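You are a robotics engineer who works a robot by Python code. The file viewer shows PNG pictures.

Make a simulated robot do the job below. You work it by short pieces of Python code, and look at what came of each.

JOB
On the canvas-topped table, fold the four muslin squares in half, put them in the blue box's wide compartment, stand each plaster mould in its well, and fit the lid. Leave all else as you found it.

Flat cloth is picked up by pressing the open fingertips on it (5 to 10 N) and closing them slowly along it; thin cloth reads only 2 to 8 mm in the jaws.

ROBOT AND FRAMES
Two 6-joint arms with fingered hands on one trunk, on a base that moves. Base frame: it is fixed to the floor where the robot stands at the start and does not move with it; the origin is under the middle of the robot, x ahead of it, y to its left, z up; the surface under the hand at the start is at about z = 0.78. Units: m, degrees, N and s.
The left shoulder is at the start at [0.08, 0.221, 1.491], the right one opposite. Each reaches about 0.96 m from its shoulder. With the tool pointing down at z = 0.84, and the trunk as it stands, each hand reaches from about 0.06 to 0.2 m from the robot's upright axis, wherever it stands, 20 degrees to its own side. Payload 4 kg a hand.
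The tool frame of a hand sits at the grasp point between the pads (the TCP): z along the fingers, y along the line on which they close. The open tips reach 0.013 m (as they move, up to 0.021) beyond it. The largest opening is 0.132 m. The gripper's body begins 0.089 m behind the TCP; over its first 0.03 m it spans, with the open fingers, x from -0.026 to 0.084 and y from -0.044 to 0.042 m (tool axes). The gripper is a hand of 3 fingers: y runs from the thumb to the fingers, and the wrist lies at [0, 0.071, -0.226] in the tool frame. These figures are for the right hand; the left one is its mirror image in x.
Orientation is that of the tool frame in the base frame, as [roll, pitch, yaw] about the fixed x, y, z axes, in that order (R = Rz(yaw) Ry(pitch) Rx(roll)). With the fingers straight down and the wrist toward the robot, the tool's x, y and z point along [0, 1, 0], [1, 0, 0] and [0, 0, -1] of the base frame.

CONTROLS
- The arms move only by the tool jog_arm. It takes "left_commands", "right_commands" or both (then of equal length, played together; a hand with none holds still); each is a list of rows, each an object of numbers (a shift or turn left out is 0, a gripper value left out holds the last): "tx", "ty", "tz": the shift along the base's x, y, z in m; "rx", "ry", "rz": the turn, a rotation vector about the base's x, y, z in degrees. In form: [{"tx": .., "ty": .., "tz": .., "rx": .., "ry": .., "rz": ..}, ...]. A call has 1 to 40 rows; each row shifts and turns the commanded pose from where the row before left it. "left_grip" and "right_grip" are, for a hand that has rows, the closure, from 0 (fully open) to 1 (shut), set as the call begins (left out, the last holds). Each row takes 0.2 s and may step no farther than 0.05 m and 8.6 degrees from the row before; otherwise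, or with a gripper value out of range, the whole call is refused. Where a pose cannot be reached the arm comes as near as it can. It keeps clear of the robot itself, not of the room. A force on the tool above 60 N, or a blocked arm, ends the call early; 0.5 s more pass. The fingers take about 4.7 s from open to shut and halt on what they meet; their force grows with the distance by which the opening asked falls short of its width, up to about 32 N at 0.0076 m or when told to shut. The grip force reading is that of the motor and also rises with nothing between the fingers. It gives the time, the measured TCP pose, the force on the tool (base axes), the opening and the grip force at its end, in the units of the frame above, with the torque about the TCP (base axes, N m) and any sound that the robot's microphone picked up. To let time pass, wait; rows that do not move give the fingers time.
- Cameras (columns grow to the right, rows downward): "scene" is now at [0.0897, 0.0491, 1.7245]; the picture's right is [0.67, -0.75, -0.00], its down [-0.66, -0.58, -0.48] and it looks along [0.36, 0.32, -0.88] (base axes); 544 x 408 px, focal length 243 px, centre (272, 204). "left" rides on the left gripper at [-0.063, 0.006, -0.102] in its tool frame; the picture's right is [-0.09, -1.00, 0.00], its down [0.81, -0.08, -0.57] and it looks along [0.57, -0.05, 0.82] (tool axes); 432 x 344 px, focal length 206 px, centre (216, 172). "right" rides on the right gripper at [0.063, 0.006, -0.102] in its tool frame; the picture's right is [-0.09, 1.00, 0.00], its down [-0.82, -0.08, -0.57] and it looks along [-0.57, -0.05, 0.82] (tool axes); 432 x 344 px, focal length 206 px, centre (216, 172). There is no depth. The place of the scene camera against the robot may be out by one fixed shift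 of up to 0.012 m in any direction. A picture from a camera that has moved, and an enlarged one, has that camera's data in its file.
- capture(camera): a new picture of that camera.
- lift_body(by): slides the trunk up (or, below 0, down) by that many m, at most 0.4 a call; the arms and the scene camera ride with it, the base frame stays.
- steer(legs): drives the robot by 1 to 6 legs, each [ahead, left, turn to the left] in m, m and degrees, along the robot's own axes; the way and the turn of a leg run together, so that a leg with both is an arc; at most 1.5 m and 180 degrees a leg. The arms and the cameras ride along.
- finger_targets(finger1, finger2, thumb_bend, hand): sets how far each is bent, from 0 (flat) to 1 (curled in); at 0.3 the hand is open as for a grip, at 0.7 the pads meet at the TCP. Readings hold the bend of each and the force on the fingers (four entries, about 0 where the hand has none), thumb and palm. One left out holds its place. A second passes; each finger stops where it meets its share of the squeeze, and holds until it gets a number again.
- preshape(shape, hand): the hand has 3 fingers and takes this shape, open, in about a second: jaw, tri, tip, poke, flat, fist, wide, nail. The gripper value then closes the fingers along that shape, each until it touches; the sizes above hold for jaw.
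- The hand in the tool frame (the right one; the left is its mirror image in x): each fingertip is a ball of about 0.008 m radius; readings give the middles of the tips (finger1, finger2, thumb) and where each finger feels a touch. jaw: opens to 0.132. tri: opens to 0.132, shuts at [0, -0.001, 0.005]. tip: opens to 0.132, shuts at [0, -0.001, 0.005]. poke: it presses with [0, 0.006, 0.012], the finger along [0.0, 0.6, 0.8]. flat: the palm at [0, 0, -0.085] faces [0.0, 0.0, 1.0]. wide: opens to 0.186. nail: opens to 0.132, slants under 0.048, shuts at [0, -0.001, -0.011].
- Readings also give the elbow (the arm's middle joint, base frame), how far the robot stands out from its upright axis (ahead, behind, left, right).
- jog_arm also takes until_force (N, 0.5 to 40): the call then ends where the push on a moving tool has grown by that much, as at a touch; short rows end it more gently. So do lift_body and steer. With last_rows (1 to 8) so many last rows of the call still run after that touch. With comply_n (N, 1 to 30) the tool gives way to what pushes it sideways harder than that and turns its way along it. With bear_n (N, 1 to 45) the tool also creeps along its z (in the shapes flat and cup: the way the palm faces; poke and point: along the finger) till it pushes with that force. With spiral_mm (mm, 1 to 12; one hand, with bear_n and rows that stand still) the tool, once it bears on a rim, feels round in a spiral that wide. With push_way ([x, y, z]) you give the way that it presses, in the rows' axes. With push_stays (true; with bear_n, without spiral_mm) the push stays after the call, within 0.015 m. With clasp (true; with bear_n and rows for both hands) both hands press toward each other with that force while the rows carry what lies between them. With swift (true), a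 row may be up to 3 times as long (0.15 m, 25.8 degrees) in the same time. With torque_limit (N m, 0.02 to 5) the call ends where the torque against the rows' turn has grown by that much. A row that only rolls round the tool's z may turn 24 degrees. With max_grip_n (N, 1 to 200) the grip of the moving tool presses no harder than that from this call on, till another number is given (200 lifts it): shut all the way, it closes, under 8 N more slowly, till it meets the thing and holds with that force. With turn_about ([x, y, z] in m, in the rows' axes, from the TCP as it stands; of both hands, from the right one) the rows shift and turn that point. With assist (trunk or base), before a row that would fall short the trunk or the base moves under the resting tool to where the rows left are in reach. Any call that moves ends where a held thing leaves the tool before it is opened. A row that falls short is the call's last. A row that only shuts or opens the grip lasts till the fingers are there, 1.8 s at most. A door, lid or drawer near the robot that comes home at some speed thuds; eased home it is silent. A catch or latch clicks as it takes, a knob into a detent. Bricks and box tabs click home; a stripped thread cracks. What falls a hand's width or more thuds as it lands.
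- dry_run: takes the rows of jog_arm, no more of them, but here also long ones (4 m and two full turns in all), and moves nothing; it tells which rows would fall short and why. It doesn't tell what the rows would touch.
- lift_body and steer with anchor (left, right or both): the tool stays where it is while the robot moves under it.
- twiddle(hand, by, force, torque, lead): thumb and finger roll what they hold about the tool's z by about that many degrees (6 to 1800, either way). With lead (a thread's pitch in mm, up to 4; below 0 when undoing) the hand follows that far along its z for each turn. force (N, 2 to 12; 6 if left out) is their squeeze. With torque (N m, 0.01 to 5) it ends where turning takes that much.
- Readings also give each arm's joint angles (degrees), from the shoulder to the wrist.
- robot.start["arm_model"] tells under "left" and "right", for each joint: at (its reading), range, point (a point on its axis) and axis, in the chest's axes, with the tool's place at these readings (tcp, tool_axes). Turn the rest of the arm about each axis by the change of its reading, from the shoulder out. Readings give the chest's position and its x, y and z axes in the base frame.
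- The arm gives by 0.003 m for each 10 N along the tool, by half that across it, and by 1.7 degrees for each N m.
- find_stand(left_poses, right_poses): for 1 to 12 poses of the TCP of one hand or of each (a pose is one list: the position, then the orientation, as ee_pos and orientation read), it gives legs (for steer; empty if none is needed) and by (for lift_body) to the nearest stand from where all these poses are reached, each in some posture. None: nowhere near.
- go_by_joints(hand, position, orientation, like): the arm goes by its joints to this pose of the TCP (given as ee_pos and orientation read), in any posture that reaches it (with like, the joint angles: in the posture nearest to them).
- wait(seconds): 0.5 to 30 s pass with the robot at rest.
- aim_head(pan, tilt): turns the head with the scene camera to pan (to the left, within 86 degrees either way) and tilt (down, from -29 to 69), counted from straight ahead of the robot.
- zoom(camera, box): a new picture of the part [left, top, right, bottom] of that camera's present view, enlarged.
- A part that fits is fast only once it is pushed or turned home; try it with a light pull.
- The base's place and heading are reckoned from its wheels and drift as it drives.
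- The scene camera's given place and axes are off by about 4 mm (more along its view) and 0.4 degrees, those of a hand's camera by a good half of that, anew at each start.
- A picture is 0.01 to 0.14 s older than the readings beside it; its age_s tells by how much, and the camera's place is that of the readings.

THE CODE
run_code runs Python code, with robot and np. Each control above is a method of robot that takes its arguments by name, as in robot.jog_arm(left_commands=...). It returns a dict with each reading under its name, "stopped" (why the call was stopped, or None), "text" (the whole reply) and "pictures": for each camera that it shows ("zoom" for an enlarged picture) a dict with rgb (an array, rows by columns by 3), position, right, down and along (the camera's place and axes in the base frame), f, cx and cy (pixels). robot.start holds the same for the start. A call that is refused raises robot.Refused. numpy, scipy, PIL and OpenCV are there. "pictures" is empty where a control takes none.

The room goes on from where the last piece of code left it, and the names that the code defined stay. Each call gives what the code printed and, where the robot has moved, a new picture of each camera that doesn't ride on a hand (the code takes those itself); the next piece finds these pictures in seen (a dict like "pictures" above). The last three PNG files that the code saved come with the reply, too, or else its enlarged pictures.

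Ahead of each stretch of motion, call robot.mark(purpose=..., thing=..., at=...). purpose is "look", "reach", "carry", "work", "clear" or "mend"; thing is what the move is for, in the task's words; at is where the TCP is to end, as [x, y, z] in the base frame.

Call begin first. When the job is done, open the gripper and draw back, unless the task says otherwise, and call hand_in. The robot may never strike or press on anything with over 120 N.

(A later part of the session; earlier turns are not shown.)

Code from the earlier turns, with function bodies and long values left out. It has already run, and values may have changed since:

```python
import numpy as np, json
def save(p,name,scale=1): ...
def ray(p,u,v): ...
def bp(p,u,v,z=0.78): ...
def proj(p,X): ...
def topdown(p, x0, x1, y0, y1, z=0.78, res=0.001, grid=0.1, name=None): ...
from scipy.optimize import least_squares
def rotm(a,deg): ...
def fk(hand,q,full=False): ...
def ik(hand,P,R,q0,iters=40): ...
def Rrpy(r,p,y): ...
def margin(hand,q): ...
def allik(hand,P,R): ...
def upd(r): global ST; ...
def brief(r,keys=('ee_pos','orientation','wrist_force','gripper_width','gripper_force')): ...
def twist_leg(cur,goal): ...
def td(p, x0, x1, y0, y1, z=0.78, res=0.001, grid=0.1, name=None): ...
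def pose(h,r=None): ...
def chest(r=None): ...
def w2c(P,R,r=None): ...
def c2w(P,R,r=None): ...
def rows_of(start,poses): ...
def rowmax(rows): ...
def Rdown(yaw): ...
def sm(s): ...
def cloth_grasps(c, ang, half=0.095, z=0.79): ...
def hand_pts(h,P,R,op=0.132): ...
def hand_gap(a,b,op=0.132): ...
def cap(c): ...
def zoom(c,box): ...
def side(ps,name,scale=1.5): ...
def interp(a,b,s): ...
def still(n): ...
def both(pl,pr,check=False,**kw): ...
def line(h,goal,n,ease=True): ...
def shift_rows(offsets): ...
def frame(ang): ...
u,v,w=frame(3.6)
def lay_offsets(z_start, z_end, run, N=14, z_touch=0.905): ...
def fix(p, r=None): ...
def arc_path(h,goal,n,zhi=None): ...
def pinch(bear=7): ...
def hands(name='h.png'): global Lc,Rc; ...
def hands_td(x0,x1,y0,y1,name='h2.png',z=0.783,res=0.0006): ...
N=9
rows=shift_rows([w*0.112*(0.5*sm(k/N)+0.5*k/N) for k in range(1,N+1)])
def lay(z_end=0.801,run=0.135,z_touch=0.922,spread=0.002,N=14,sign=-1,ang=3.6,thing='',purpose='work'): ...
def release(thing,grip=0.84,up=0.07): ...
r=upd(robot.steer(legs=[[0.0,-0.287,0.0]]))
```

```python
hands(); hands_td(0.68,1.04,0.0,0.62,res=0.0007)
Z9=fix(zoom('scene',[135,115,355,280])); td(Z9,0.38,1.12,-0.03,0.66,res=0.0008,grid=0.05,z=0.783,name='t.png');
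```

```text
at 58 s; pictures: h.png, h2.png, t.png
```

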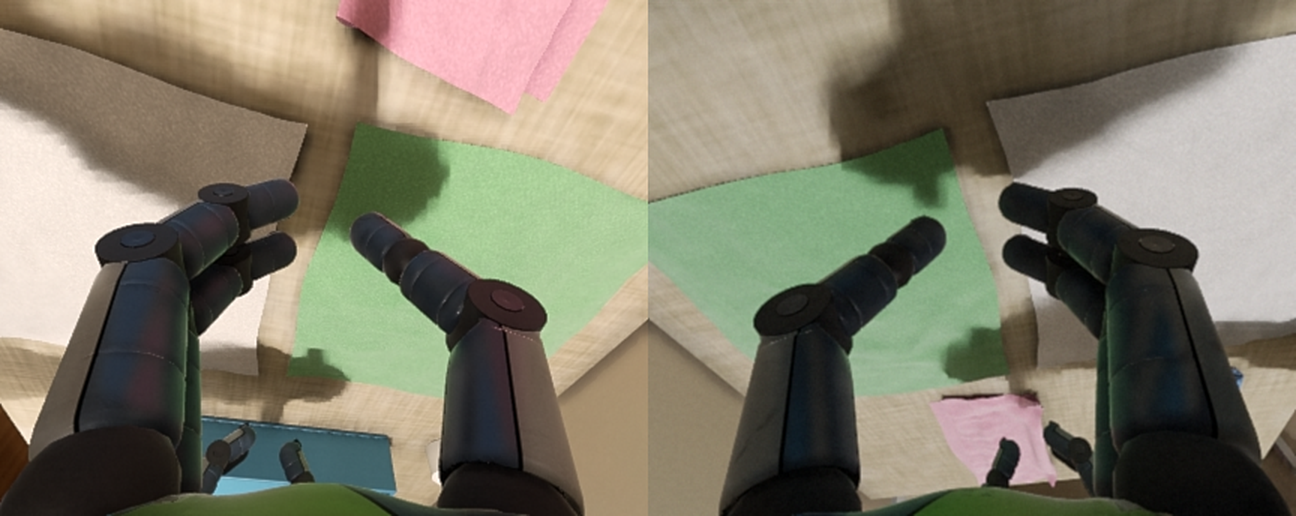

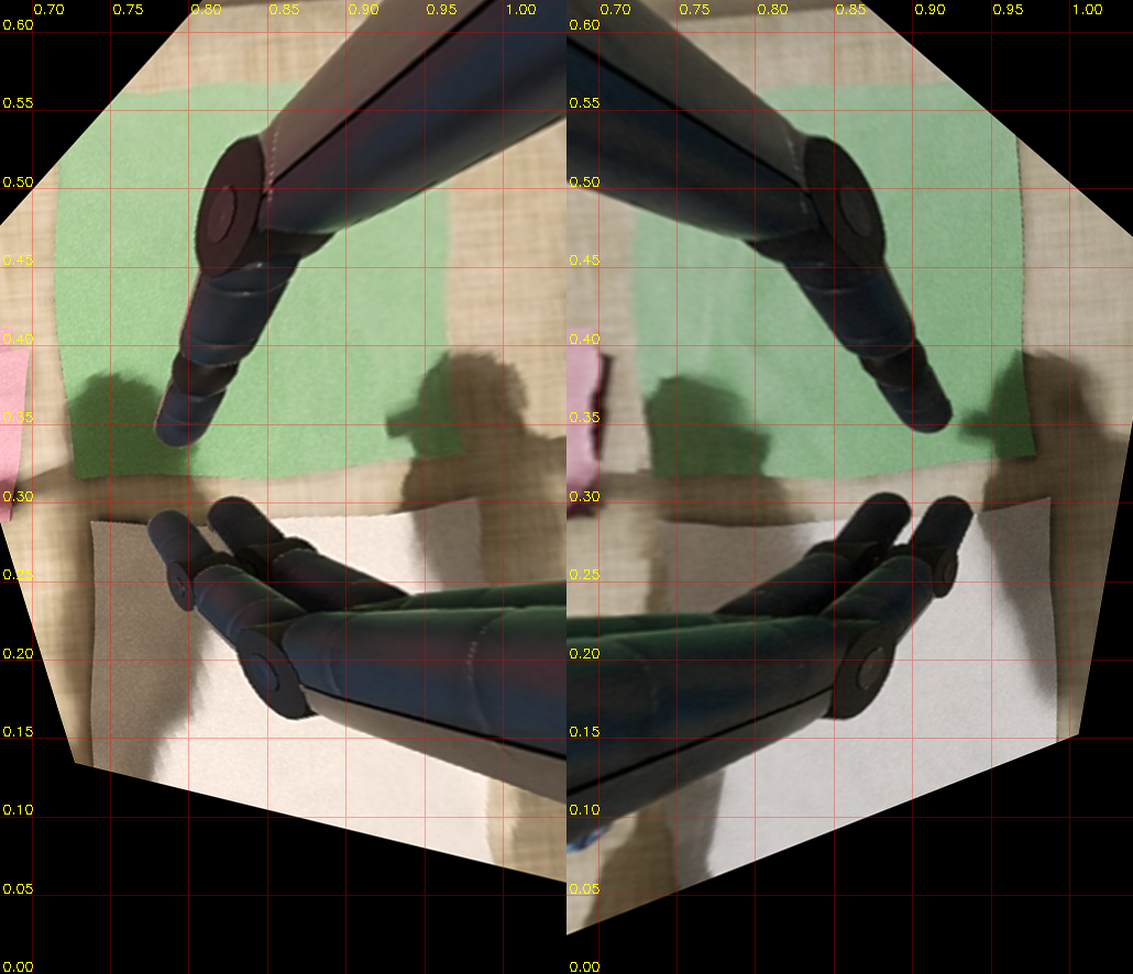

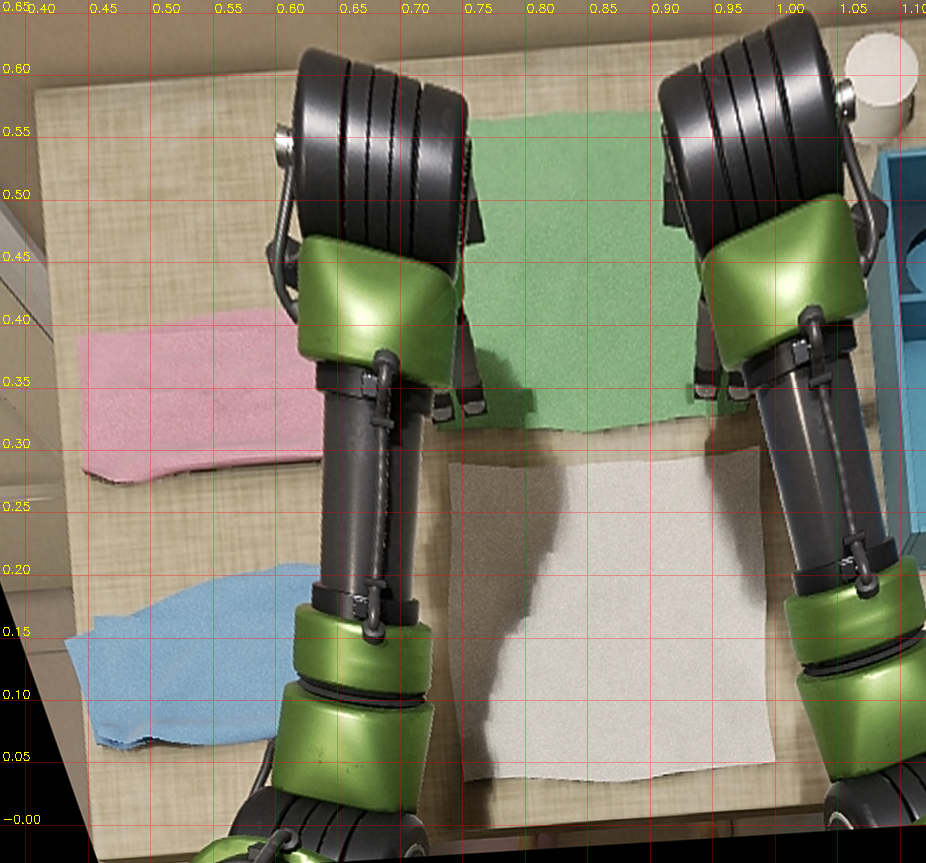

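```python
G=cloth_grasps((0.865,0.1675),3.4,z=0.799)
robot.mark(purpose='reach',thing='white muslin square',at=G['right'][0].tolist())
r=both(arc_path('left',G['left'],10),arc_path('right',G['right'],10),check=True); brief(r)
pinch()
hands('h0.png')
def hoist(thing,up=0.146,fwd=0.0,N=12,purpose='work',ang=3.6):
    u,v,w=frame(ang)
    offs=[w*up*(0.6*sm(k/N)+0.4*k/N)+v*fwd*sm(max(0,(k/N-0.35)/0.65)) for k in range(1,N+1)]
    rows=shift_rows(offs)
    robot.mark(purpose=purpose,thing=thing,at=(pose('right')[0]+offs[-1]).tolist())
    r=upd(robot.jog_arm(left_commands=rows,right_commands=rows)); brief(r); return r
hoist('white muslin square (fold in half)',fwd=0.055)
hands()
save(zoom('scene',[205,150,345,255]),'z.png',1.5)
```

```text
t 60.4 stopped None base [0.9009, -0.2773, 93.6] chest [0.9039, -0.2764, 1.3209]
  left ('ee_pos', [0.7691, 0.1618, 0.7992]) ('orientation', [180.0, -0.1, 11.5]) ('wrist_force', [1.2, -0.5, -0.3]) ('gripper_width', 0.0215) ('gripper_force', 0.0) q [-22.6, -7.9, 0.0, 117.8, -19.7, -74.9, -150.4]
  right ('ee_pos', [0.9592, 0.1726, 0.799]) ('orientation', [179.8, 0.1, -4.5]) ('wrist_force', [-0.5, 0.4, 0.3]) ('gripper_width', 0.0214) ('gripper_force', 0.1) q [-26.4, -6.5, 0.0, 116.4, -21.9, -76.4, -146.7]
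t 61.4 stopped None base [0.9009, -0.2774, 93.6] chest [0.9042, -0.2785, 1.3214]
  left ('ee_pos', [0.7691, 0.1613, 0.7947]) ('orientation', [-179.7, -0.1, 11.5]) ('wrist_force', [0.5, -0.9, 9.5]) ('gripper_width', 0.0226) ('gripper_force', 0.1) q [-22.6, -8.0, 0.0, 117.0, -19.9, -73.8, -150.0]
  right ('ee_pos', [0.9592, 0.1724, 0.7946]) ('orientation', [-180.0, 0.1, -4.5]) ('wrist_force', [0.3, -0.4, 8.7]) ('gripper_width', 0.022) ('gripper_force', 0.2) q [-26.4, -6.5, 0.0, 115.5, -22.0, -75.5, -146.4]
t 64.4 stopped None base [0.9009, -0.2774, 93.6] chest [0.9038, -0.2781, 1.321]
  left ('ee_pos', [0.7698, 0.1617, 0.7922]) ('orientation', [-179.7, -0.3, 11.4]) ('wrist_force', [1.1, -0.4, 6.5]) ('gripper_width', 0.0046) ('gripper_force', 32.1) q [-22.7, -8.1, 0.0, 116.7, -19.8, -73.3, -149.8]
  right ('ee_pos', [0.9581, 0.1724, 0.7926]) ('orientation', [179.9, 0.4, -4.4]) ('wrist_force', [-1.8, -2.7, 6.8]) ('gripper_width', 0.0) ('gripper_force', 31.6) q [-26.3, -6.6, 0.0, 115.4, -21.7, -75.0, -146.3]
[[-0.0121, 0.001, 0.0016], [0.0121, -0.0012, 0.0021], [-0.0005, -0.0092, 0.0009]] [[0.0116, 0.0096, 0.0027], [-0.0109, -0.0006, 0.003], [-0.0002, 0.0041, 0.0005]]
t 67.5 stopped None base [0.9009, -0.2774, 93.6] chest [0.9039, -0.2754, 1.3209]
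  left ('ee_pos', [0.7659, 0.2163, 0.9343]) ('orientation', [180.0, -0.1, 11.5]) ('wrist_force', [1.1, -0.6, -0.9]) ('gripper_width', 0.0041) ('gripper_force', 31.8) q [-19.5, 8.7, 0.0, 124.1, -17.2, -95.7, -160.1]
  right ('ee_pos', [0.9554, 0.2275, 0.9354]) ('orientation', [179.8, 0.1, -4.5]) ('wrist_force', [0.0, 0.3, -0.4]) ('gripper_width', 0.0) ('gripper_force', 31.8) q [-22.8, 9.9, 0.0, 122.8, -19.3, -96.6, -157.5]
at 68 s; pictures: scene, h0.png, h.png, z.png
```

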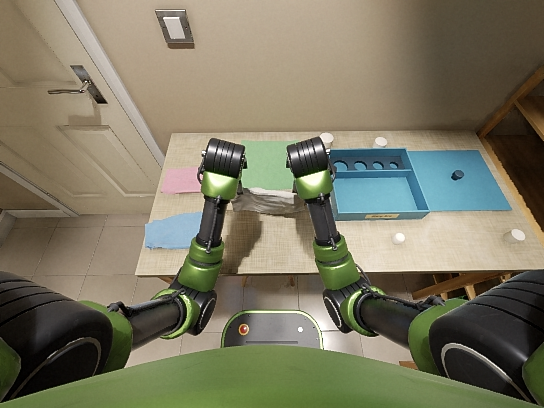

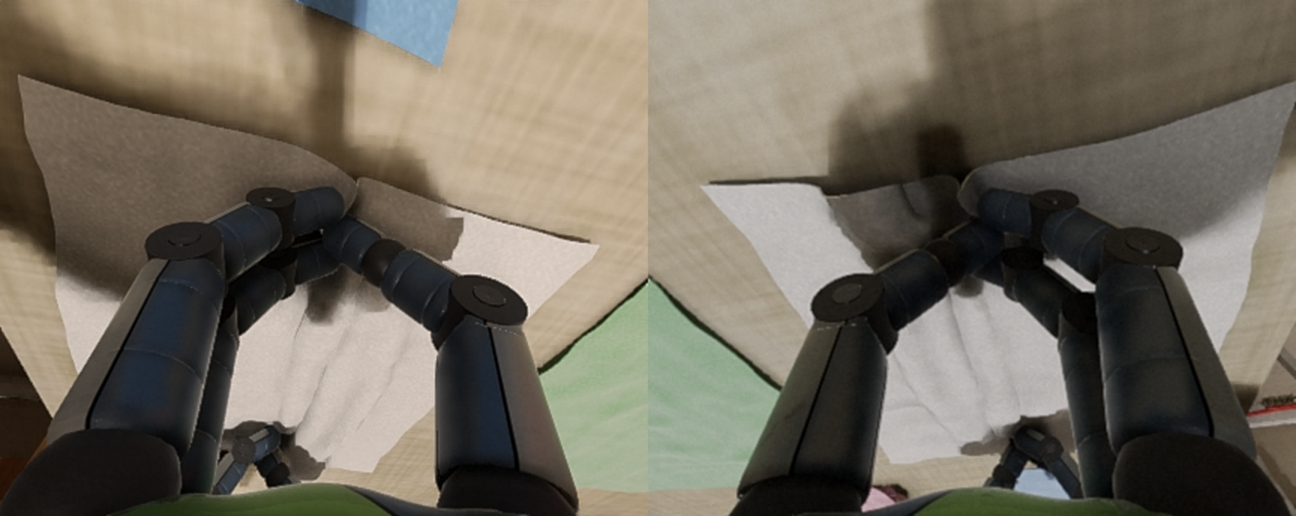

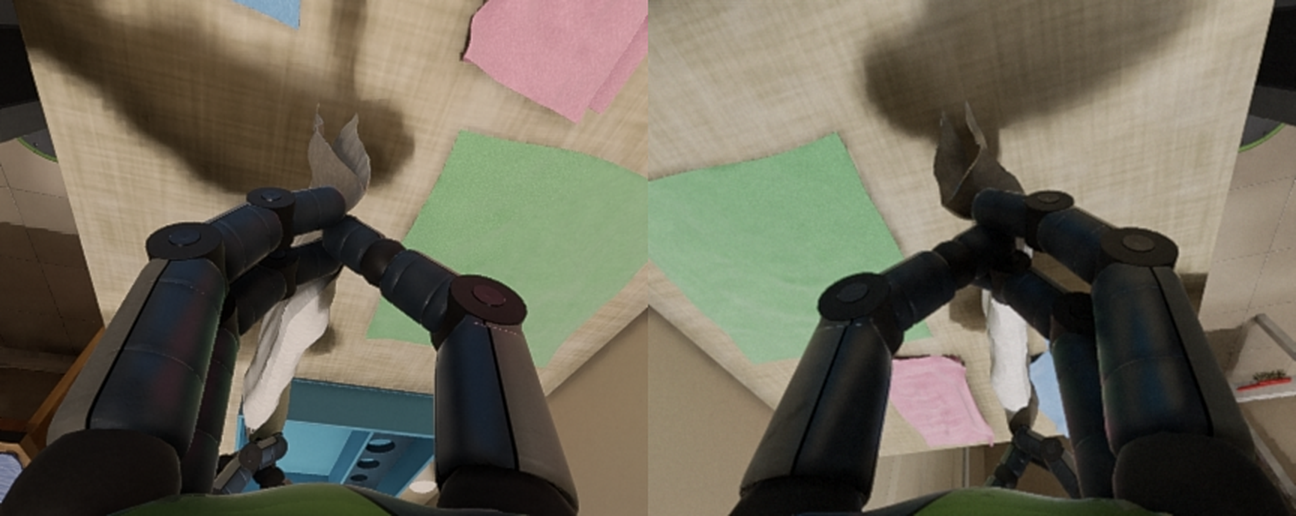

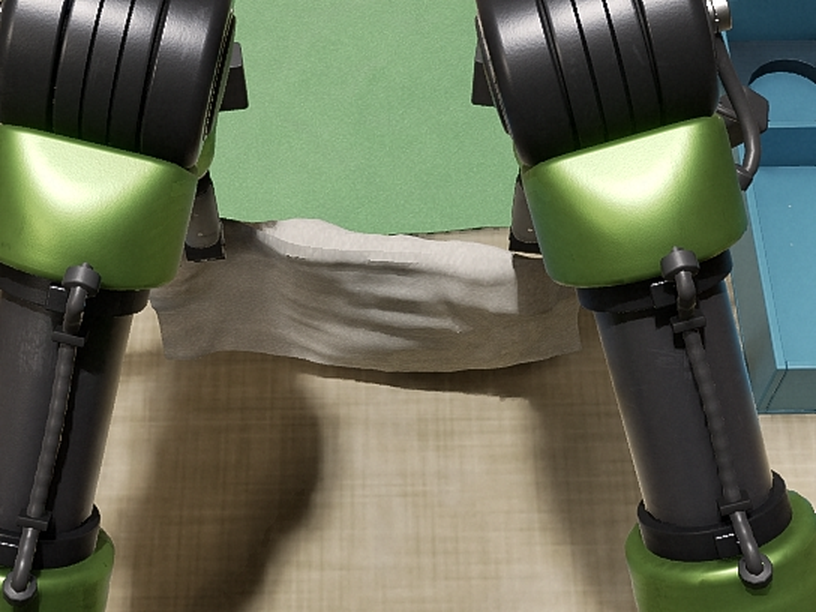

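```python
lay(thing='white muslin square (fold in half)',z_touch=0.918)
hands(); hands_td(0.70,1.06,0.02,0.28)
```

```text
t 71.5 stopped None base [0.9009, -0.2773, 93.6] chest [0.904, -0.2769, 1.3209]
  left ('ee_pos', [0.7725, 0.0819, 0.8012]) ('orientation', [-179.9, -0.1, 11.5]) ('wrist_force', [1.4, -1.1, -0.7]) ('gripper_width', 0.0041) ('gripper_force', 31.8) q [-29.3, -19.3, 0.0, 127.8, -23.6, -75.8, -143.7]
  right ('ee_pos', [0.9661, 0.0927, 0.8023]) ('orientation', [179.9, 0.2, -4.5]) ('wrist_force', [-1.2, 0.3, 0.0]) ('gripper_width', 0.0) ('gripper_force', 32.1) q [-33.9, -17.4, 0.0, 126.6, -25.9, -78.5, -139.7]
at 72 s; pictures: scene, h.png, h2.png
```

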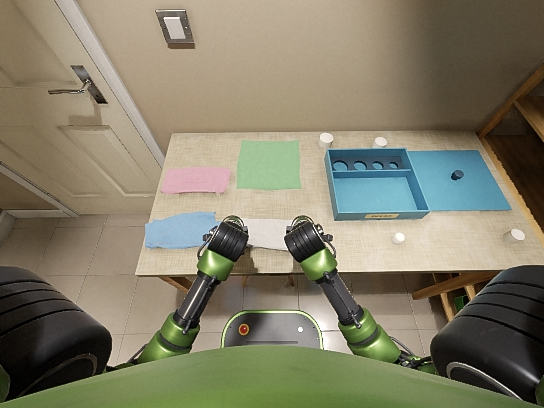

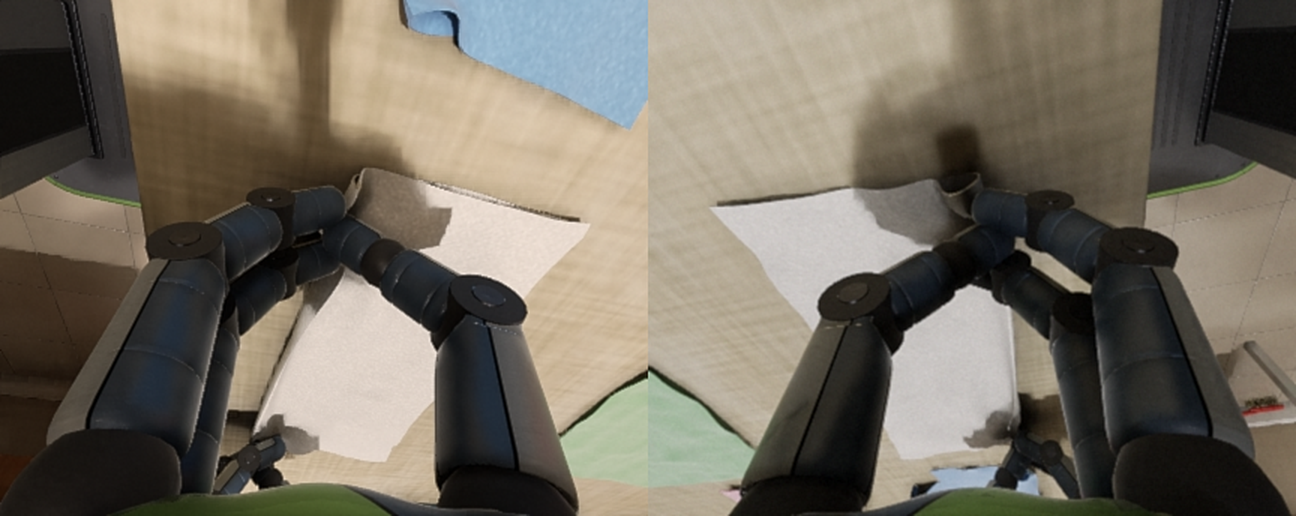

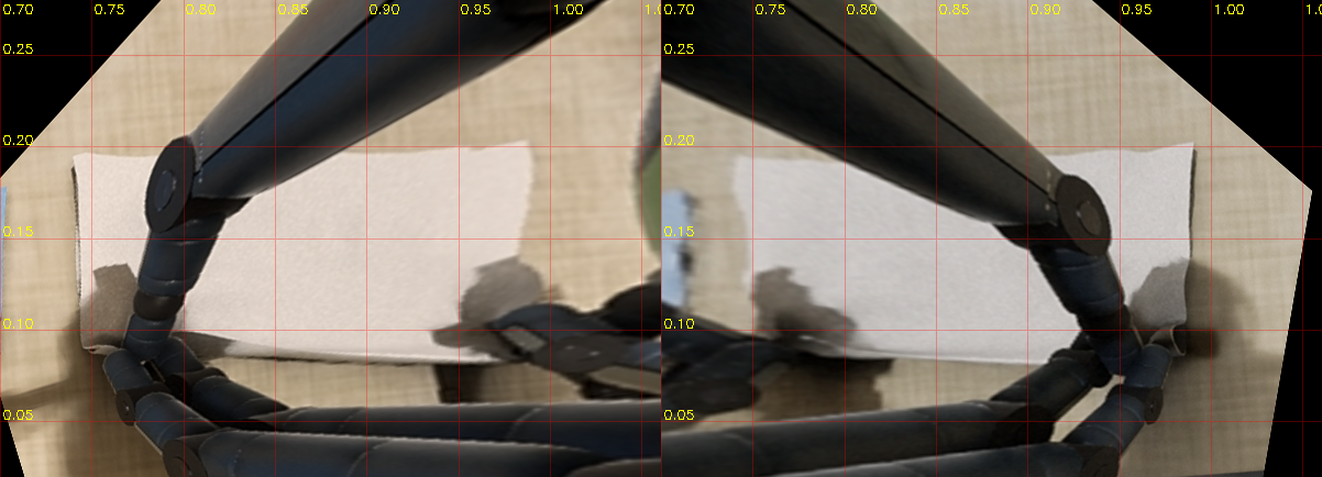

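```python
def let_go(thing,grip=0.84):
    robot.mark(purpose='clear',thing=thing,at=(pose('right')[0]+[0,0,0.05]).tolist())
    return upd(robot.jog_arm(left_commands=still(1),right_commands=still(1),left_grip=grip,right_grip=grip))
def hop_path(h,goal,n,zhi):
    a=pose(h); out=[]
    for k in range(1,n+1):
        s=k/n
        sh=sm(np.clip((s-0.14)/0.74,0,1))
        P,R=interp(a,goal,sh)
        up=sm(min(1,s/0.32)); dn=sm(max(0,(s-0.62)/0.38))
        P[2]=a[0][2]+(zhi-a[0][2])*up+(goal[0][2]-zhi)*dn
        out.append((P,R))
    return out
let_go('white muslin square')
G=cloth_grasps((0.841,0.446),3.5,z=0.799)
robot.mark(purpose='reach',thing='green muslin square',at=G['right'][0].tolist())
r=both(hop_path('left',G['left'],20,0.865),hop_path('right',G['right'],20,0.865),check=True); brief(r)
pinch()
hands('h0.png')
hoist('green muslin square (fold in half)',fwd=0.0)
hands()
save(zoom('scene',[195,120,375,255]),'z.png',1.5)
```

```text
t 78.2 stopped None base [0.9009, -0.2773, 93.6] chest [0.9037, -0.2734, 1.3209]
  left ('ee_pos', [0.746, 0.4405, 0.798]) ('orientation', [180.0, -0.1, 11.5]) ('wrist_force', [0.7, -0.2, -0.7]) ('gripper_width', 0.0218) ('gripper_force', 0.1) q [-11.6, 34.0, 0.0, 61.4, -14.6, -57.7, -156.9]
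  right ('ee_pos', [0.9359, 0.4521, 0.7978]) ('orientation', [-179.8, -0.3, -4.5]) ('wrist_force', [-0.6, 0.1, 0.3]) ('gripper_width', 0.0209) ('gripper_force', 0.1) q [-15.1, 35.6, 0.0, 58.7, -17.8, -57.6, -152.3]
t 79.6 stopped None base [0.9009, -0.2774, 93.6] chest [0.9039, -0.2765, 1.321]
  left ('ee_pos', [0.746, 0.4409, 0.7951]) ('orientation', [-179.8, -0.1, 11.5]) ('wrist_force', [-0.3, -2.5, 8.6]) ('gripper_width', 0.0228) ('gripper_force', 0.0) q [-11.6, 34.5, 0.0, 59.8, -14.8, -56.6, -156.6]
  right ('ee_pos', [0.9359, 0.4521, 0.7943]) ('orientation', [-179.8, -0.2, -4.5]) ('wrist_force', [0.6, -1.1, 8.3]) ('gripper_width', 0.0221) ('gripper_force', 0.0) q [-15.0, 36.1, 0.0, 56.9, -17.9, -56.5, -152.0]
t 82.4 stopped None base [0.9009, -0.2774, 93.6] chest [0.9037, -0.2762, 1.321]
  left ('ee_pos', [0.7474, 0.441, 0.7936]) ('orientation', [-179.7, -0.4, 11.4]) ('wrist_force', [3.2, -1.3, 6.9]) ('gripper_width', 0.0005) ('gripper_force', 32.2) q [-11.6, 34.3, 0.0, 59.8, -14.7, -56.2, -156.5]
  right ('ee_pos', [0.934, 0.4522, 0.7946]) ('orientation', [-179.7, -0.2, -4.4]) ('wrist_force', [-3.6, -2.6, 7.7]) ('gripper_width', 0.0) ('gripper_force', 31.6) q [-15.1, 36.0, 0.0, 57.0, -18.0, -56.4, -151.9]
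[[-0.0119, -0.0032, 0.0009], [0.0119, -0.0001, 0.0039], [-0.0002, -0.0042, -0.0008]] [[0.0115, 0.0061, 0.0048], [-0.0122, 0.0057, 0.0046], [0.0003, -0.0041, 0.004]]
t 85.4 stopped None base [0.9009, -0.2774, 93.6] chest [0.9036, -0.2733, 1.3209]
  left ('ee_pos', [0.7473, 0.4407, 0.9344]) ('orientation', [-180.0, -0.2, 11.4]) ('wrist_force', [3.9, -0.9, -0.9]) ('gripper_width', 0.0) ('gripper_force', 31.7) q [-11.7, 37.9, 0.0, 77.7, -12.6, -77.4, -161.9]
  right ('ee_pos', [0.9341, 0.4518, 0.9359]) ('orientation', [-179.9, -0.1, -4.4]) ('wrist_force', [-3.6, -0.3, -0.7]) ('gripper_width', 0.0) ('gripper_force', 32.4) q [-15.2, 39.2, 0.0, 75.7, -15.2, -77.4, -158.5]
at 87 s; pictures: scene, h0.png, h.png, z.png
```

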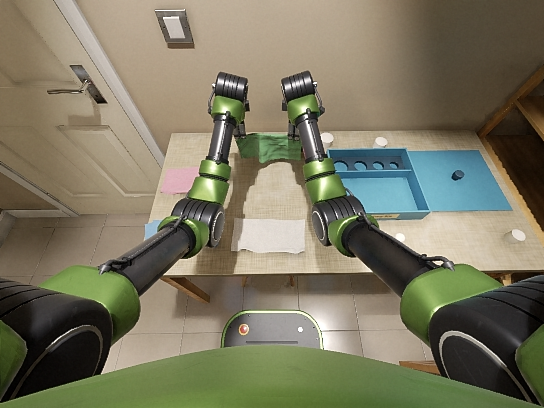

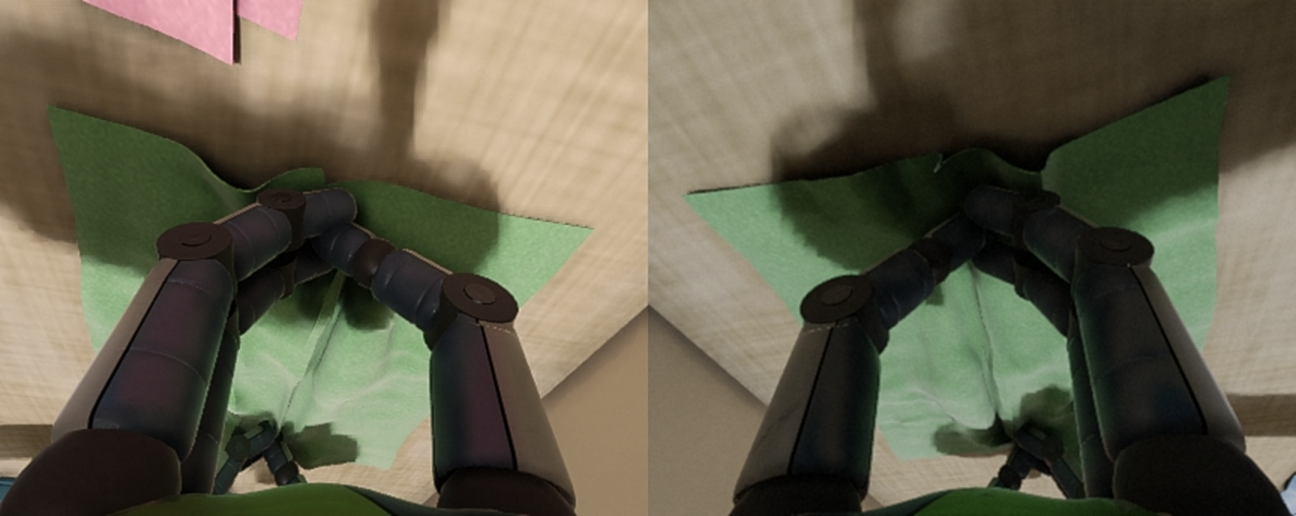

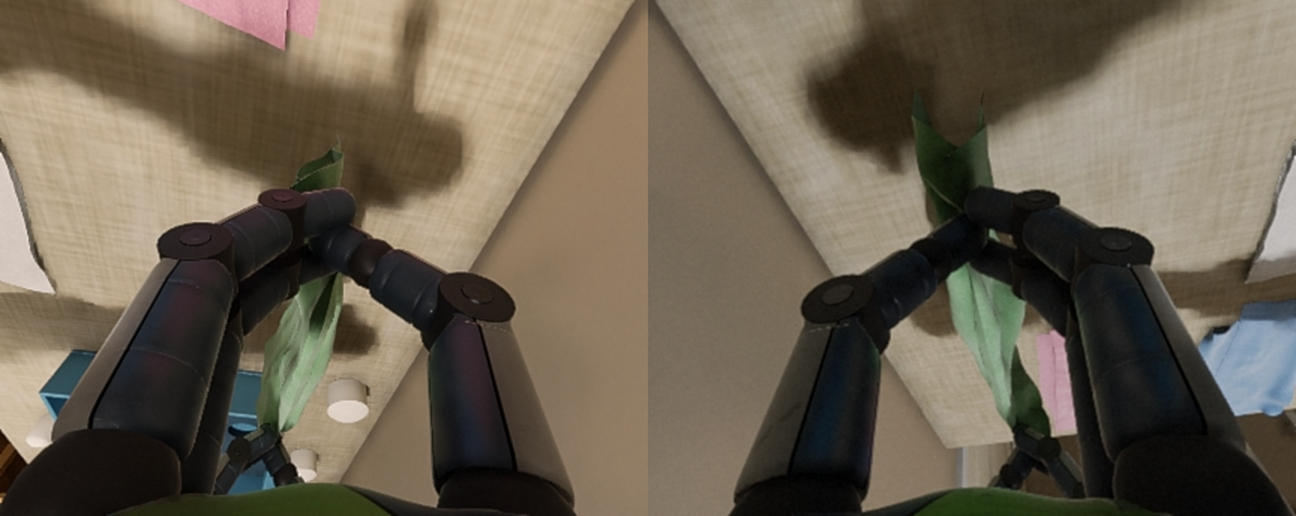

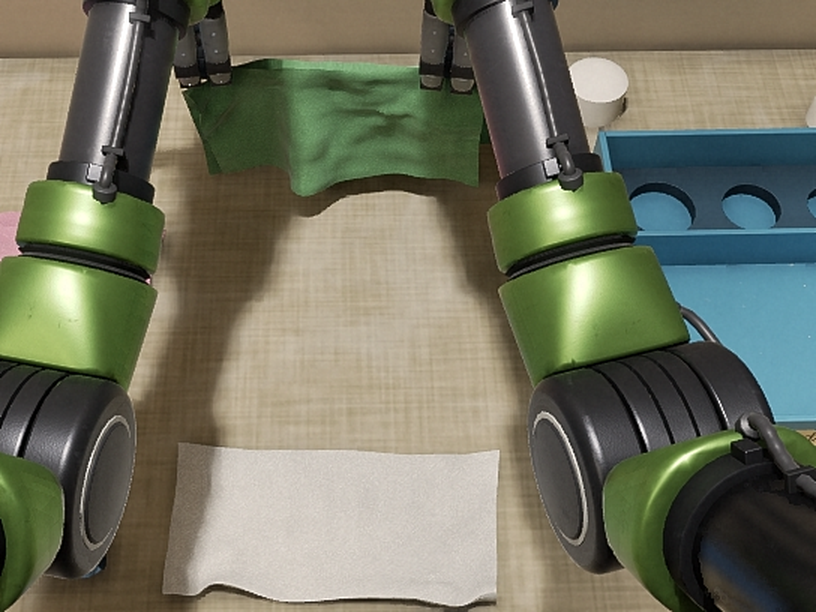

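```python
lay(thing='green muslin square (fold in half)',z_touch=0.92,spread=-0.0015,run=0.14)
hands(); hands_td(0.68,1.04,0.25,0.51)
```

```text
t 89.9 stopped None base [0.9009, -0.2774, 93.6] chest [0.9038, -0.2748, 1.3209]
  left ('ee_pos', [0.7567, 0.3004, 0.8004]) ('orientation', [-180.0, -0.2, 11.5]) ('wrist_force', [3.9, 0.0, -0.8]) ('gripper_width', 0.0) ('gripper_force', 32.4) q [-15.4, 11.6, 0.0, 95.8, -15.5, -70.3, -156.4]
  right ('ee_pos', [0.943, 0.312, 0.8017]) ('orientation', [-179.8, -0.2, -4.5]) ('wrist_force', [-2.7, -0.6, -0.2]) ('gripper_width', 0.0) ('gripper_force', 32.2) q [-19.7, 13.2, 0.0, 93.9, -18.8, -71.2, -151.9]
at 90 s; pictures: scene, h.png, h2.png
```

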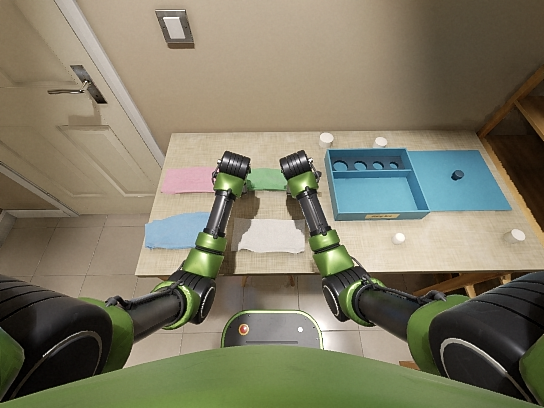

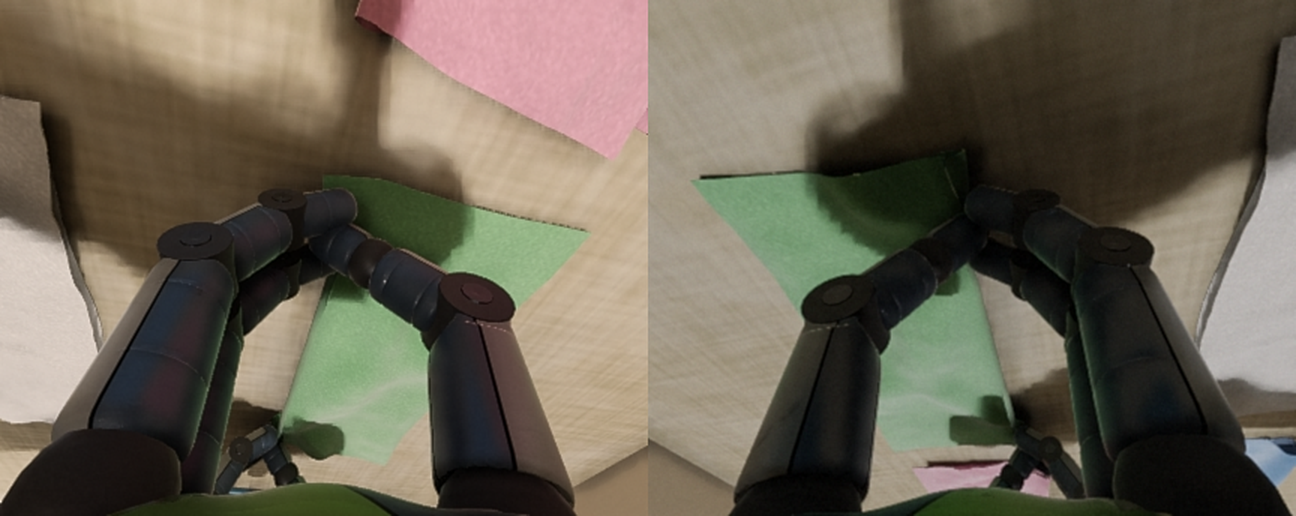

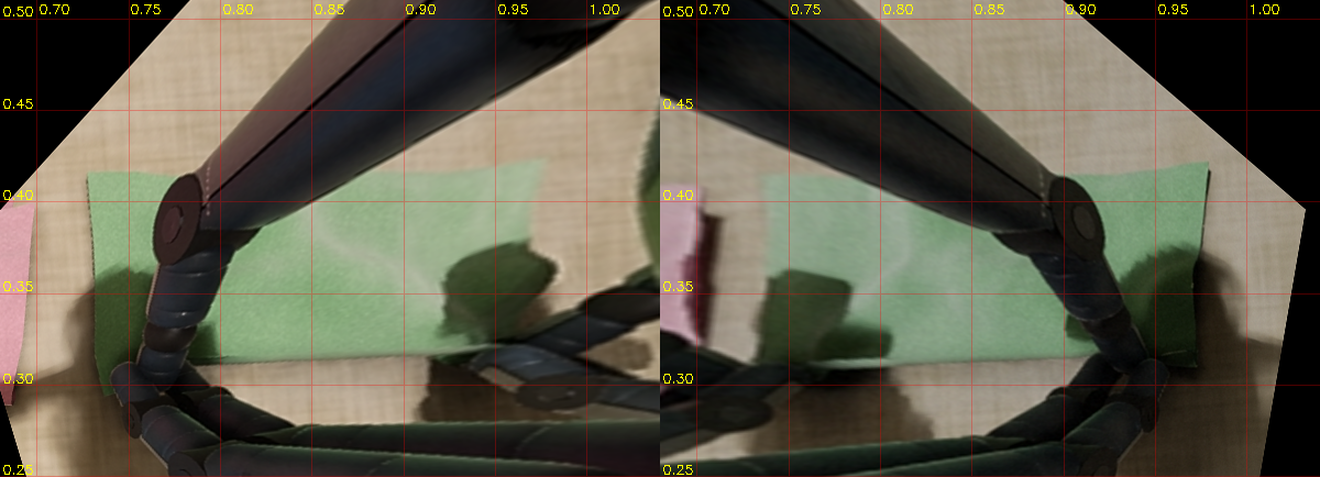

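```python
ZB=fix(zoom('scene',[312,128,444,227])); save(ZB,'z.png',2)
print({k:v for k,v in ZB.items() if k!='rgb'})
ZW=fix(zoom('scene',[222,205,322,280])); td(ZW,0.70,1.06,0.02,0.28,res=0.0004,grid=0.05,z=0.783,name='t.png');
```

```text
{'position': array([ 0.898, -0.185,  1.556]), 'right': array([0.998, 0.064, 0.   ]), 'down': array([ 0.055, -0.866, -0.497]), 'along': array([-0.032,  0.496, -0.868]), 'f': 1001.9, 'cx': -164.8, 'cy': 313.2, 'age_s': 0.051}
at 90 s; pictures: z.png, t.png
```

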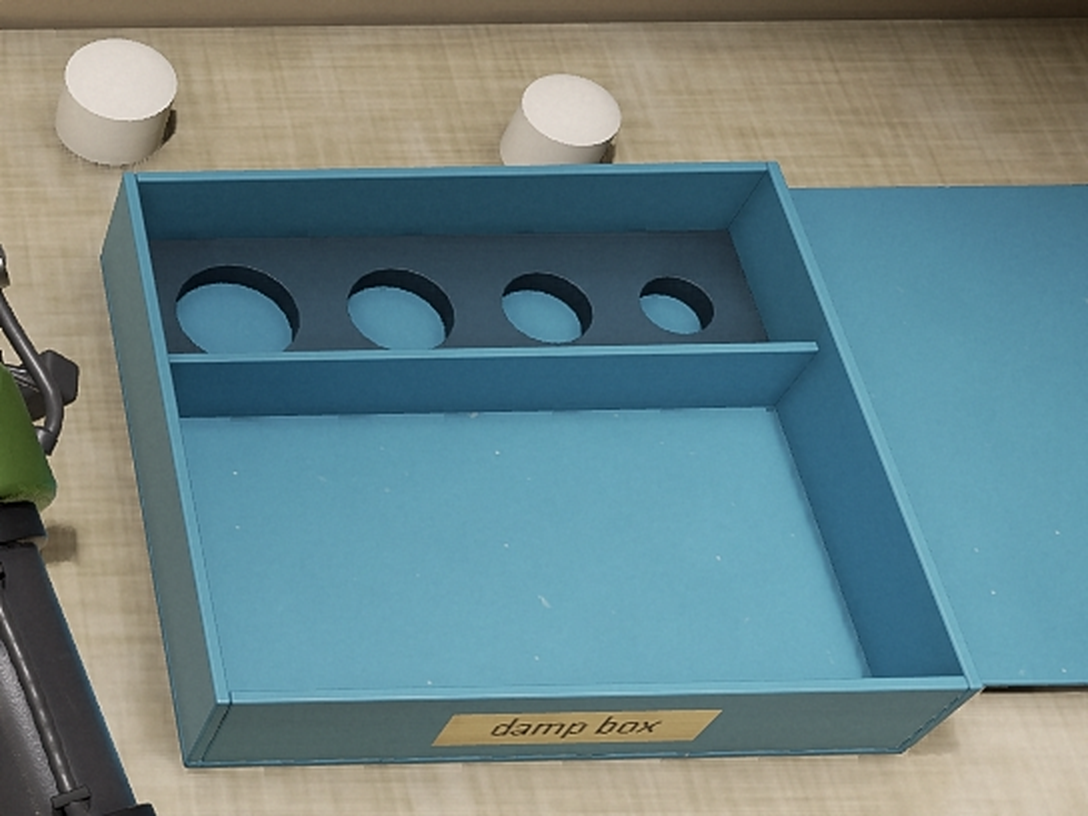

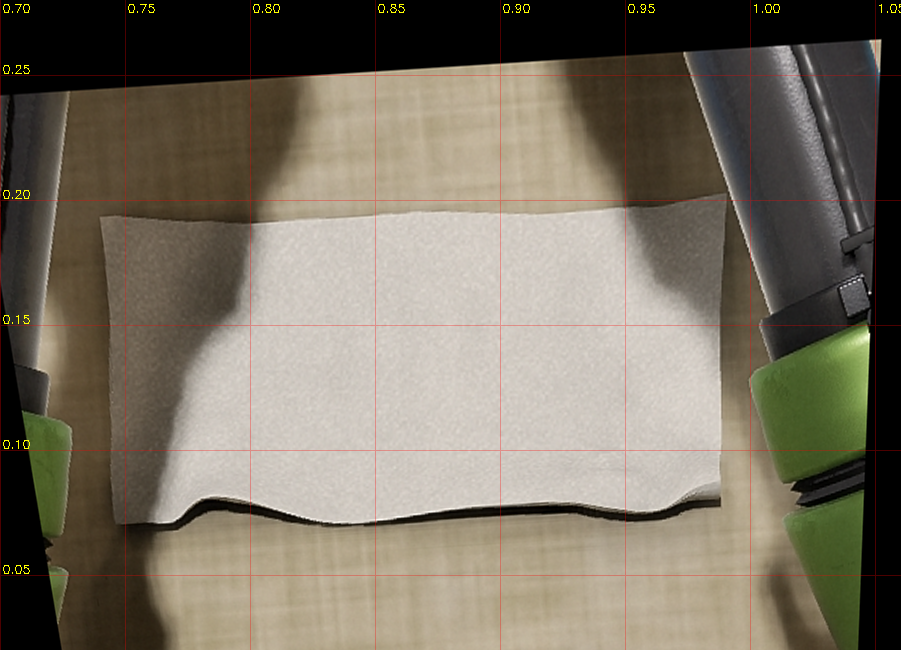

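```python
def boxpt(b,a,c,z):
    u,v,w=frame(b[2]); return np.array([b[0],b[1],0])+u*a+v*c+w*z
obs=[((-1,1,1),(123,173)),((1,1,1),(778,162)),((1,-1,1),(983,688)),((-1,-1,1),(217,703)),((-1,1,0),(101,258)),((-1,-1,0),(185,767)),((1,-1,0),(903,752))]
def res(x):
    return np.concatenate([proj(ZB,boxpt(x,s[0]*x[3]/2,s[1]*x[4]/2,0.78+s[2]*x[5]))-np.array(uv)/2 for s,uv in obs])
f=least_squares(res,[1.24,0.36,4,0.32,0.28,0.07]); BX=f.x; print(BX,np.abs(f.fun).max())
def loc(P,b):
    u,v,w=frame(b[2]); d=P-np.array([b[0],b[1],0]); return np.array([d@u,d@v,P[2]])
for name,uv in (('floor far right',(776,407)),('divider top right',(816,350)),('block far right',(729,230)),('inner top far right',(768,171))):
    for z in (0.784,0.80,0.805,0.83,0.835,0.84,0.78+BX[5]):
        print(name,z,loc(bp(ZB,uv[0]/2,uv[1]/2,z),BX))
```

```text
[1.237 0.357 4.879 0.311 0.282 0.06 ] 0.5678677719313896
floor far right 0.784 [0.152 0.039 0.784]
floor far right 0.8 [0.141 0.028 0.8  ]
floor far right 0.805 [0.137 0.025 0.805]
floor far right 0.83 [0.12  0.007 0.83 ]
floor far right 0.835 [0.116 0.003 0.835]
floor far right 0.84 [ 0.113 -0.     0.84 ]
floor far right 0.8402140058196427 [ 0.113 -0.001  0.84 ]
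divider top right 0.784 [0.181 0.073 0.784]
divider top right 0.8 [0.169 0.061 0.8  ]
divider top right 0.805 [0.166 0.057 0.805]
divider top right 0.83 [0.147 0.038 0.83 ]
divider top right 0.835 [0.144 0.034 0.835]
divider top right 0.84 [0.14 0.03 0.84]
divider top right 0.8402140058196427 [0.14 0.03 0.84]
block far right 0.784 [0.161 0.148 0.784]
block far right 0.8 [0.149 0.135 0.8  ]
block far right 0.805 [0.146 0.13  0.805]
block far right 0.83 [0.128 0.109 0.83 ]
block far right 0.835 [0.125 0.105 0.835]
block far right 0.84 [0.121 0.1   0.84 ]
block far right 0.8402140058196427 [0.121 0.1   0.84 ]
inner top far right 0.784 [0.192 0.187 0.784]
inner top far right 0.8 [0.18  0.172 0.8  ]
inner top far right 0.805 [0.176 0.168 0.805]
inner top far right 0.83 [0.157 0.145 0.83 ]
inner top far right 0.835 [0.154 0.141 0.835]
inner top far right 0.84 [0.15  0.136 0.84 ]
inner top far right 0.8402140058196427 [0.15  0.136 0.84 ]
at 90 s; pictures: none, as the robot has not moved
```

```python
let_go('green muslin square')
G=cloth_grasps((0.8665,0.080),1.0,z=0.800)
G['left']=(G['left'][0],Rdown(11)); G['right']=(G['right'][0],Rdown(-5))
robot.mark(purpose='reach',thing='folded white muslin square',at=G['right'][0].tolist())
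r=both(hop_path('left',G['left'],16,0.85),hop_path('right',G['right'],16,0.85),check=True); brief(r)
hands('h0.png'); hands_td(0.70,1.06,0.02,0.28)
ZG=fix(zoom('scene',[222,145,322,220])); td(ZG,0.68,1.04,0.25,0.51,res=0.0004,grid=0.05,z=0.783,name='t.png');
```

```text
t 95.2 stopped None base [0.9009, -0.2774, 93.6] chest [0.904, -0.2771, 1.3209]
  left ('ee_pos', [0.7711, 0.0779, 0.8007]) ('orientation', [-179.8, -0.1, 11.0]) ('wrist_force', [0.3, -0.8, -1.0]) ('gripper_width', 0.0215) ('gripper_force', 0.0) q [-29.4, -20.2, 0.0, 128.3, -23.5, -75.2, -143.9]
  right ('ee_pos', [0.9614, 0.0819, 0.8004]) ('orientation', [-180.0, 0.1, -4.9]) ('wrist_force', [-0.4, 0.0, 0.5]) ('gripper_width', 0.0227) ('gripper_force', 0.0) q [-36.4, -18.3, 0.0, 126.9, -27.5, -79.1, -137.0]
at 95 s; pictures: scene, h0.png, h2.png, t.png
```

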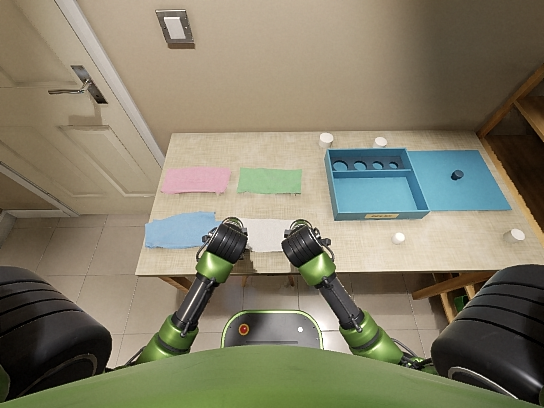

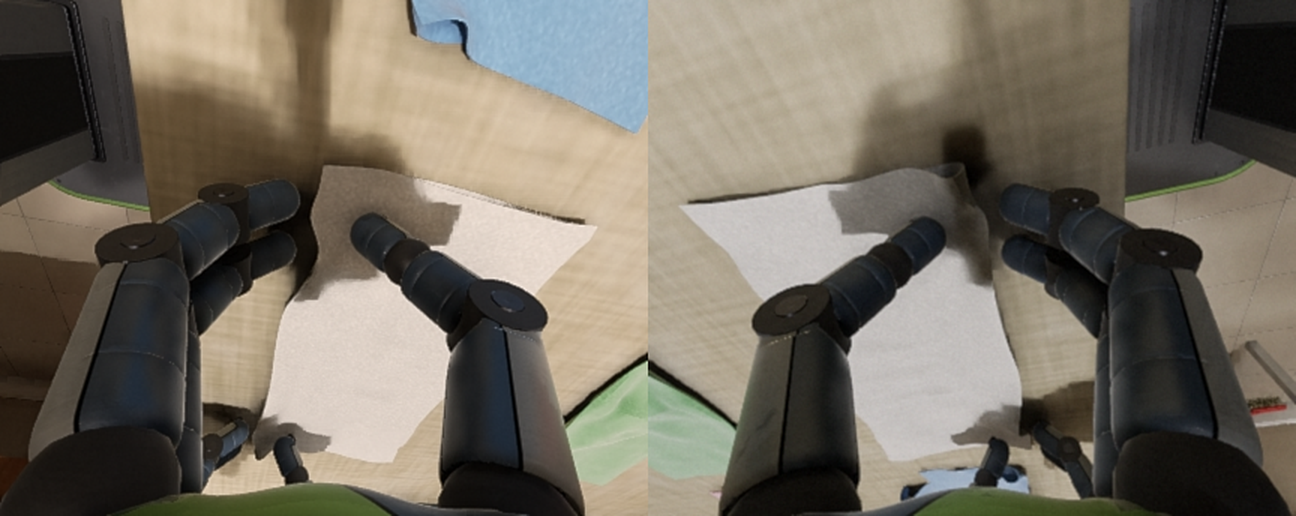

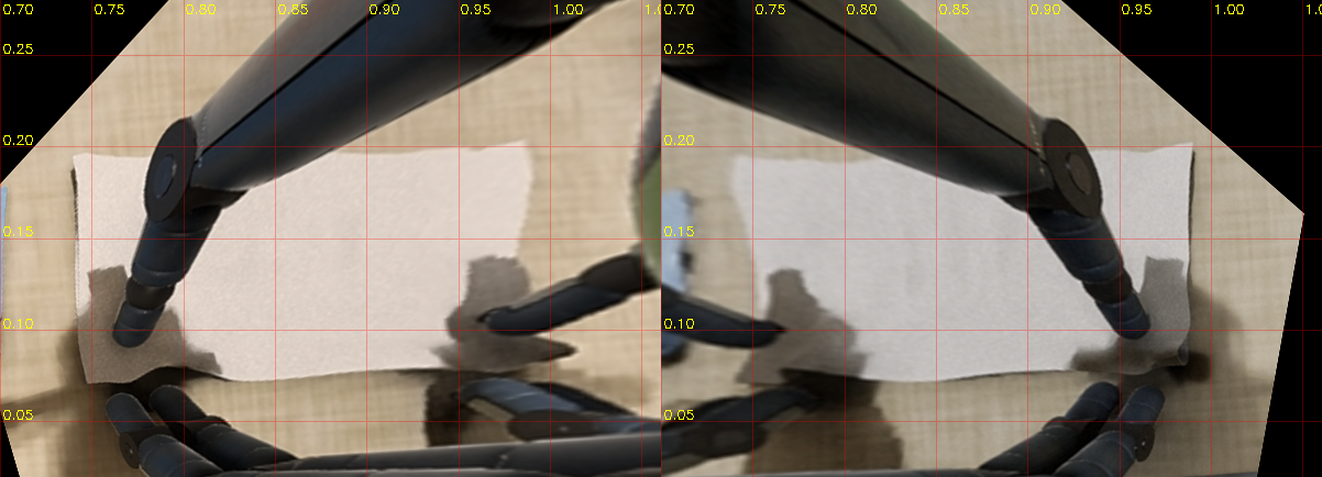

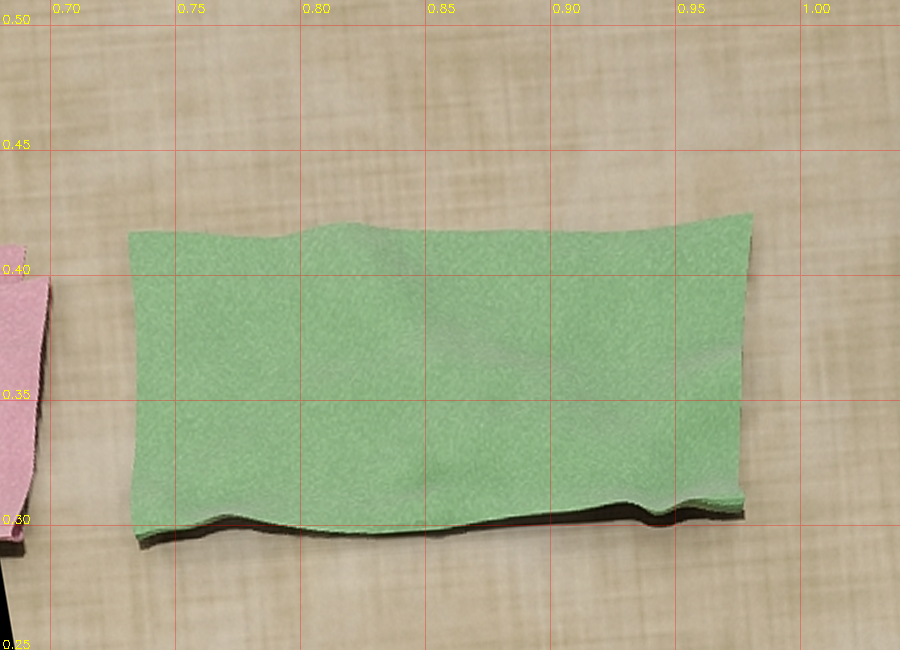

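```python
pinch(bear=6)
hands('h0.png')
robot.mark(purpose='carry',thing='folded white muslin square',at=[1.33,0.36,0.81])
rows=shift_rows([w*z for z in (0.005,0.012,0.022,0.036)])
r=upd(robot.jog_arm(left_commands=rows,right_commands=rows)); brief(r)
hands()
```

```text
t 96.7 stopped None base [0.9009, -0.2773, 93.6] chest [0.9041, -0.2782, 1.3212]
  left ('ee_pos', [0.7713, 0.0786, 0.7949]) ('orientation', [-179.4, -0.2, 11.0]) ('wrist_force', [-1.0, 0.3, 10.1]) ('gripper_width', 0.0209) ('gripper_force', 0.1) q [-29.4, -20.4, 0.0, 127.3, -23.8, -73.8, -143.3]
  right ('ee_pos', [0.9613, 0.0828, 0.7948]) ('orientation', [-179.6, 0.1, -4.9]) ('wrist_force', [0.4, 1.0, 7.2]) ('gripper_width', 0.0217) ('gripper_force', 0.0) q [-36.4, -18.5, 0.0, 125.9, -27.9, -77.9, -136.4]
t 99.5 stopped None base [0.9009, -0.2773, 93.6] chest [0.9038, -0.2781, 1.321]
  left ('ee_pos', [0.7717, 0.0783, 0.793]) ('orientation', [-179.6, -0.2, 11.0]) ('wrist_force', [0.7, -0.9, 5.7]) ('gripper_width', 0.0022) ('gripper_force', 32.0) q [-29.5, -20.4, 0.0, 127.0, -23.8, -73.7, -143.2]
  right ('ee_pos', [0.9609, 0.0823, 0.7933]) ('orientation', [-179.7, 0.2, -4.9]) ('wrist_force', [-1.7, 1.3, 6.1]) ('gripper_width', 0.0013) ('gripper_force', 32.1) q [-36.4, -18.6, 0.0, 125.8, -27.7, -77.6, -136.3]
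[[-0.0119, -0.0004, 0.0027], [0.0111, -0.0023, 0.0034], [-0.0002, -0.0106, 0.0017]] [[0.0118, -0.0003, 0.0033], [-0.0123, -0.0001, 0.0039], [-0.0005, -0.0115, 0.0024]]
t 101.4 stopped None base [0.9009, -0.2774, 93.6] chest [0.904, -0.2769, 1.3209]
  left ('ee_pos', [0.7716, 0.0784, 0.8257]) ('orientation', [-179.8, -0.2, 11.0]) ('wrist_force', [2.3, -0.6, -1.1]) ('gripper_width', 0.0019) ('gripper_force', 32.1) q [-29.4, -19.0, 0.0, 131.8, -23.1, -79.4, -145.8]
  right ('ee_pos', [0.961, 0.0825, 0.8271]) ('orientation', [180.0, 0.1, -4.9]) ('wrist_force', [-1.7, 0.0, -0.6]) ('gripper_width', 0.0011) ('gripper_force', 32.1) q [-36.4, -17.0, 0.0, 130.6, -27.2, -83.5, -139.3]
at 101 s; pictures: scene, h0.png, h.png
```

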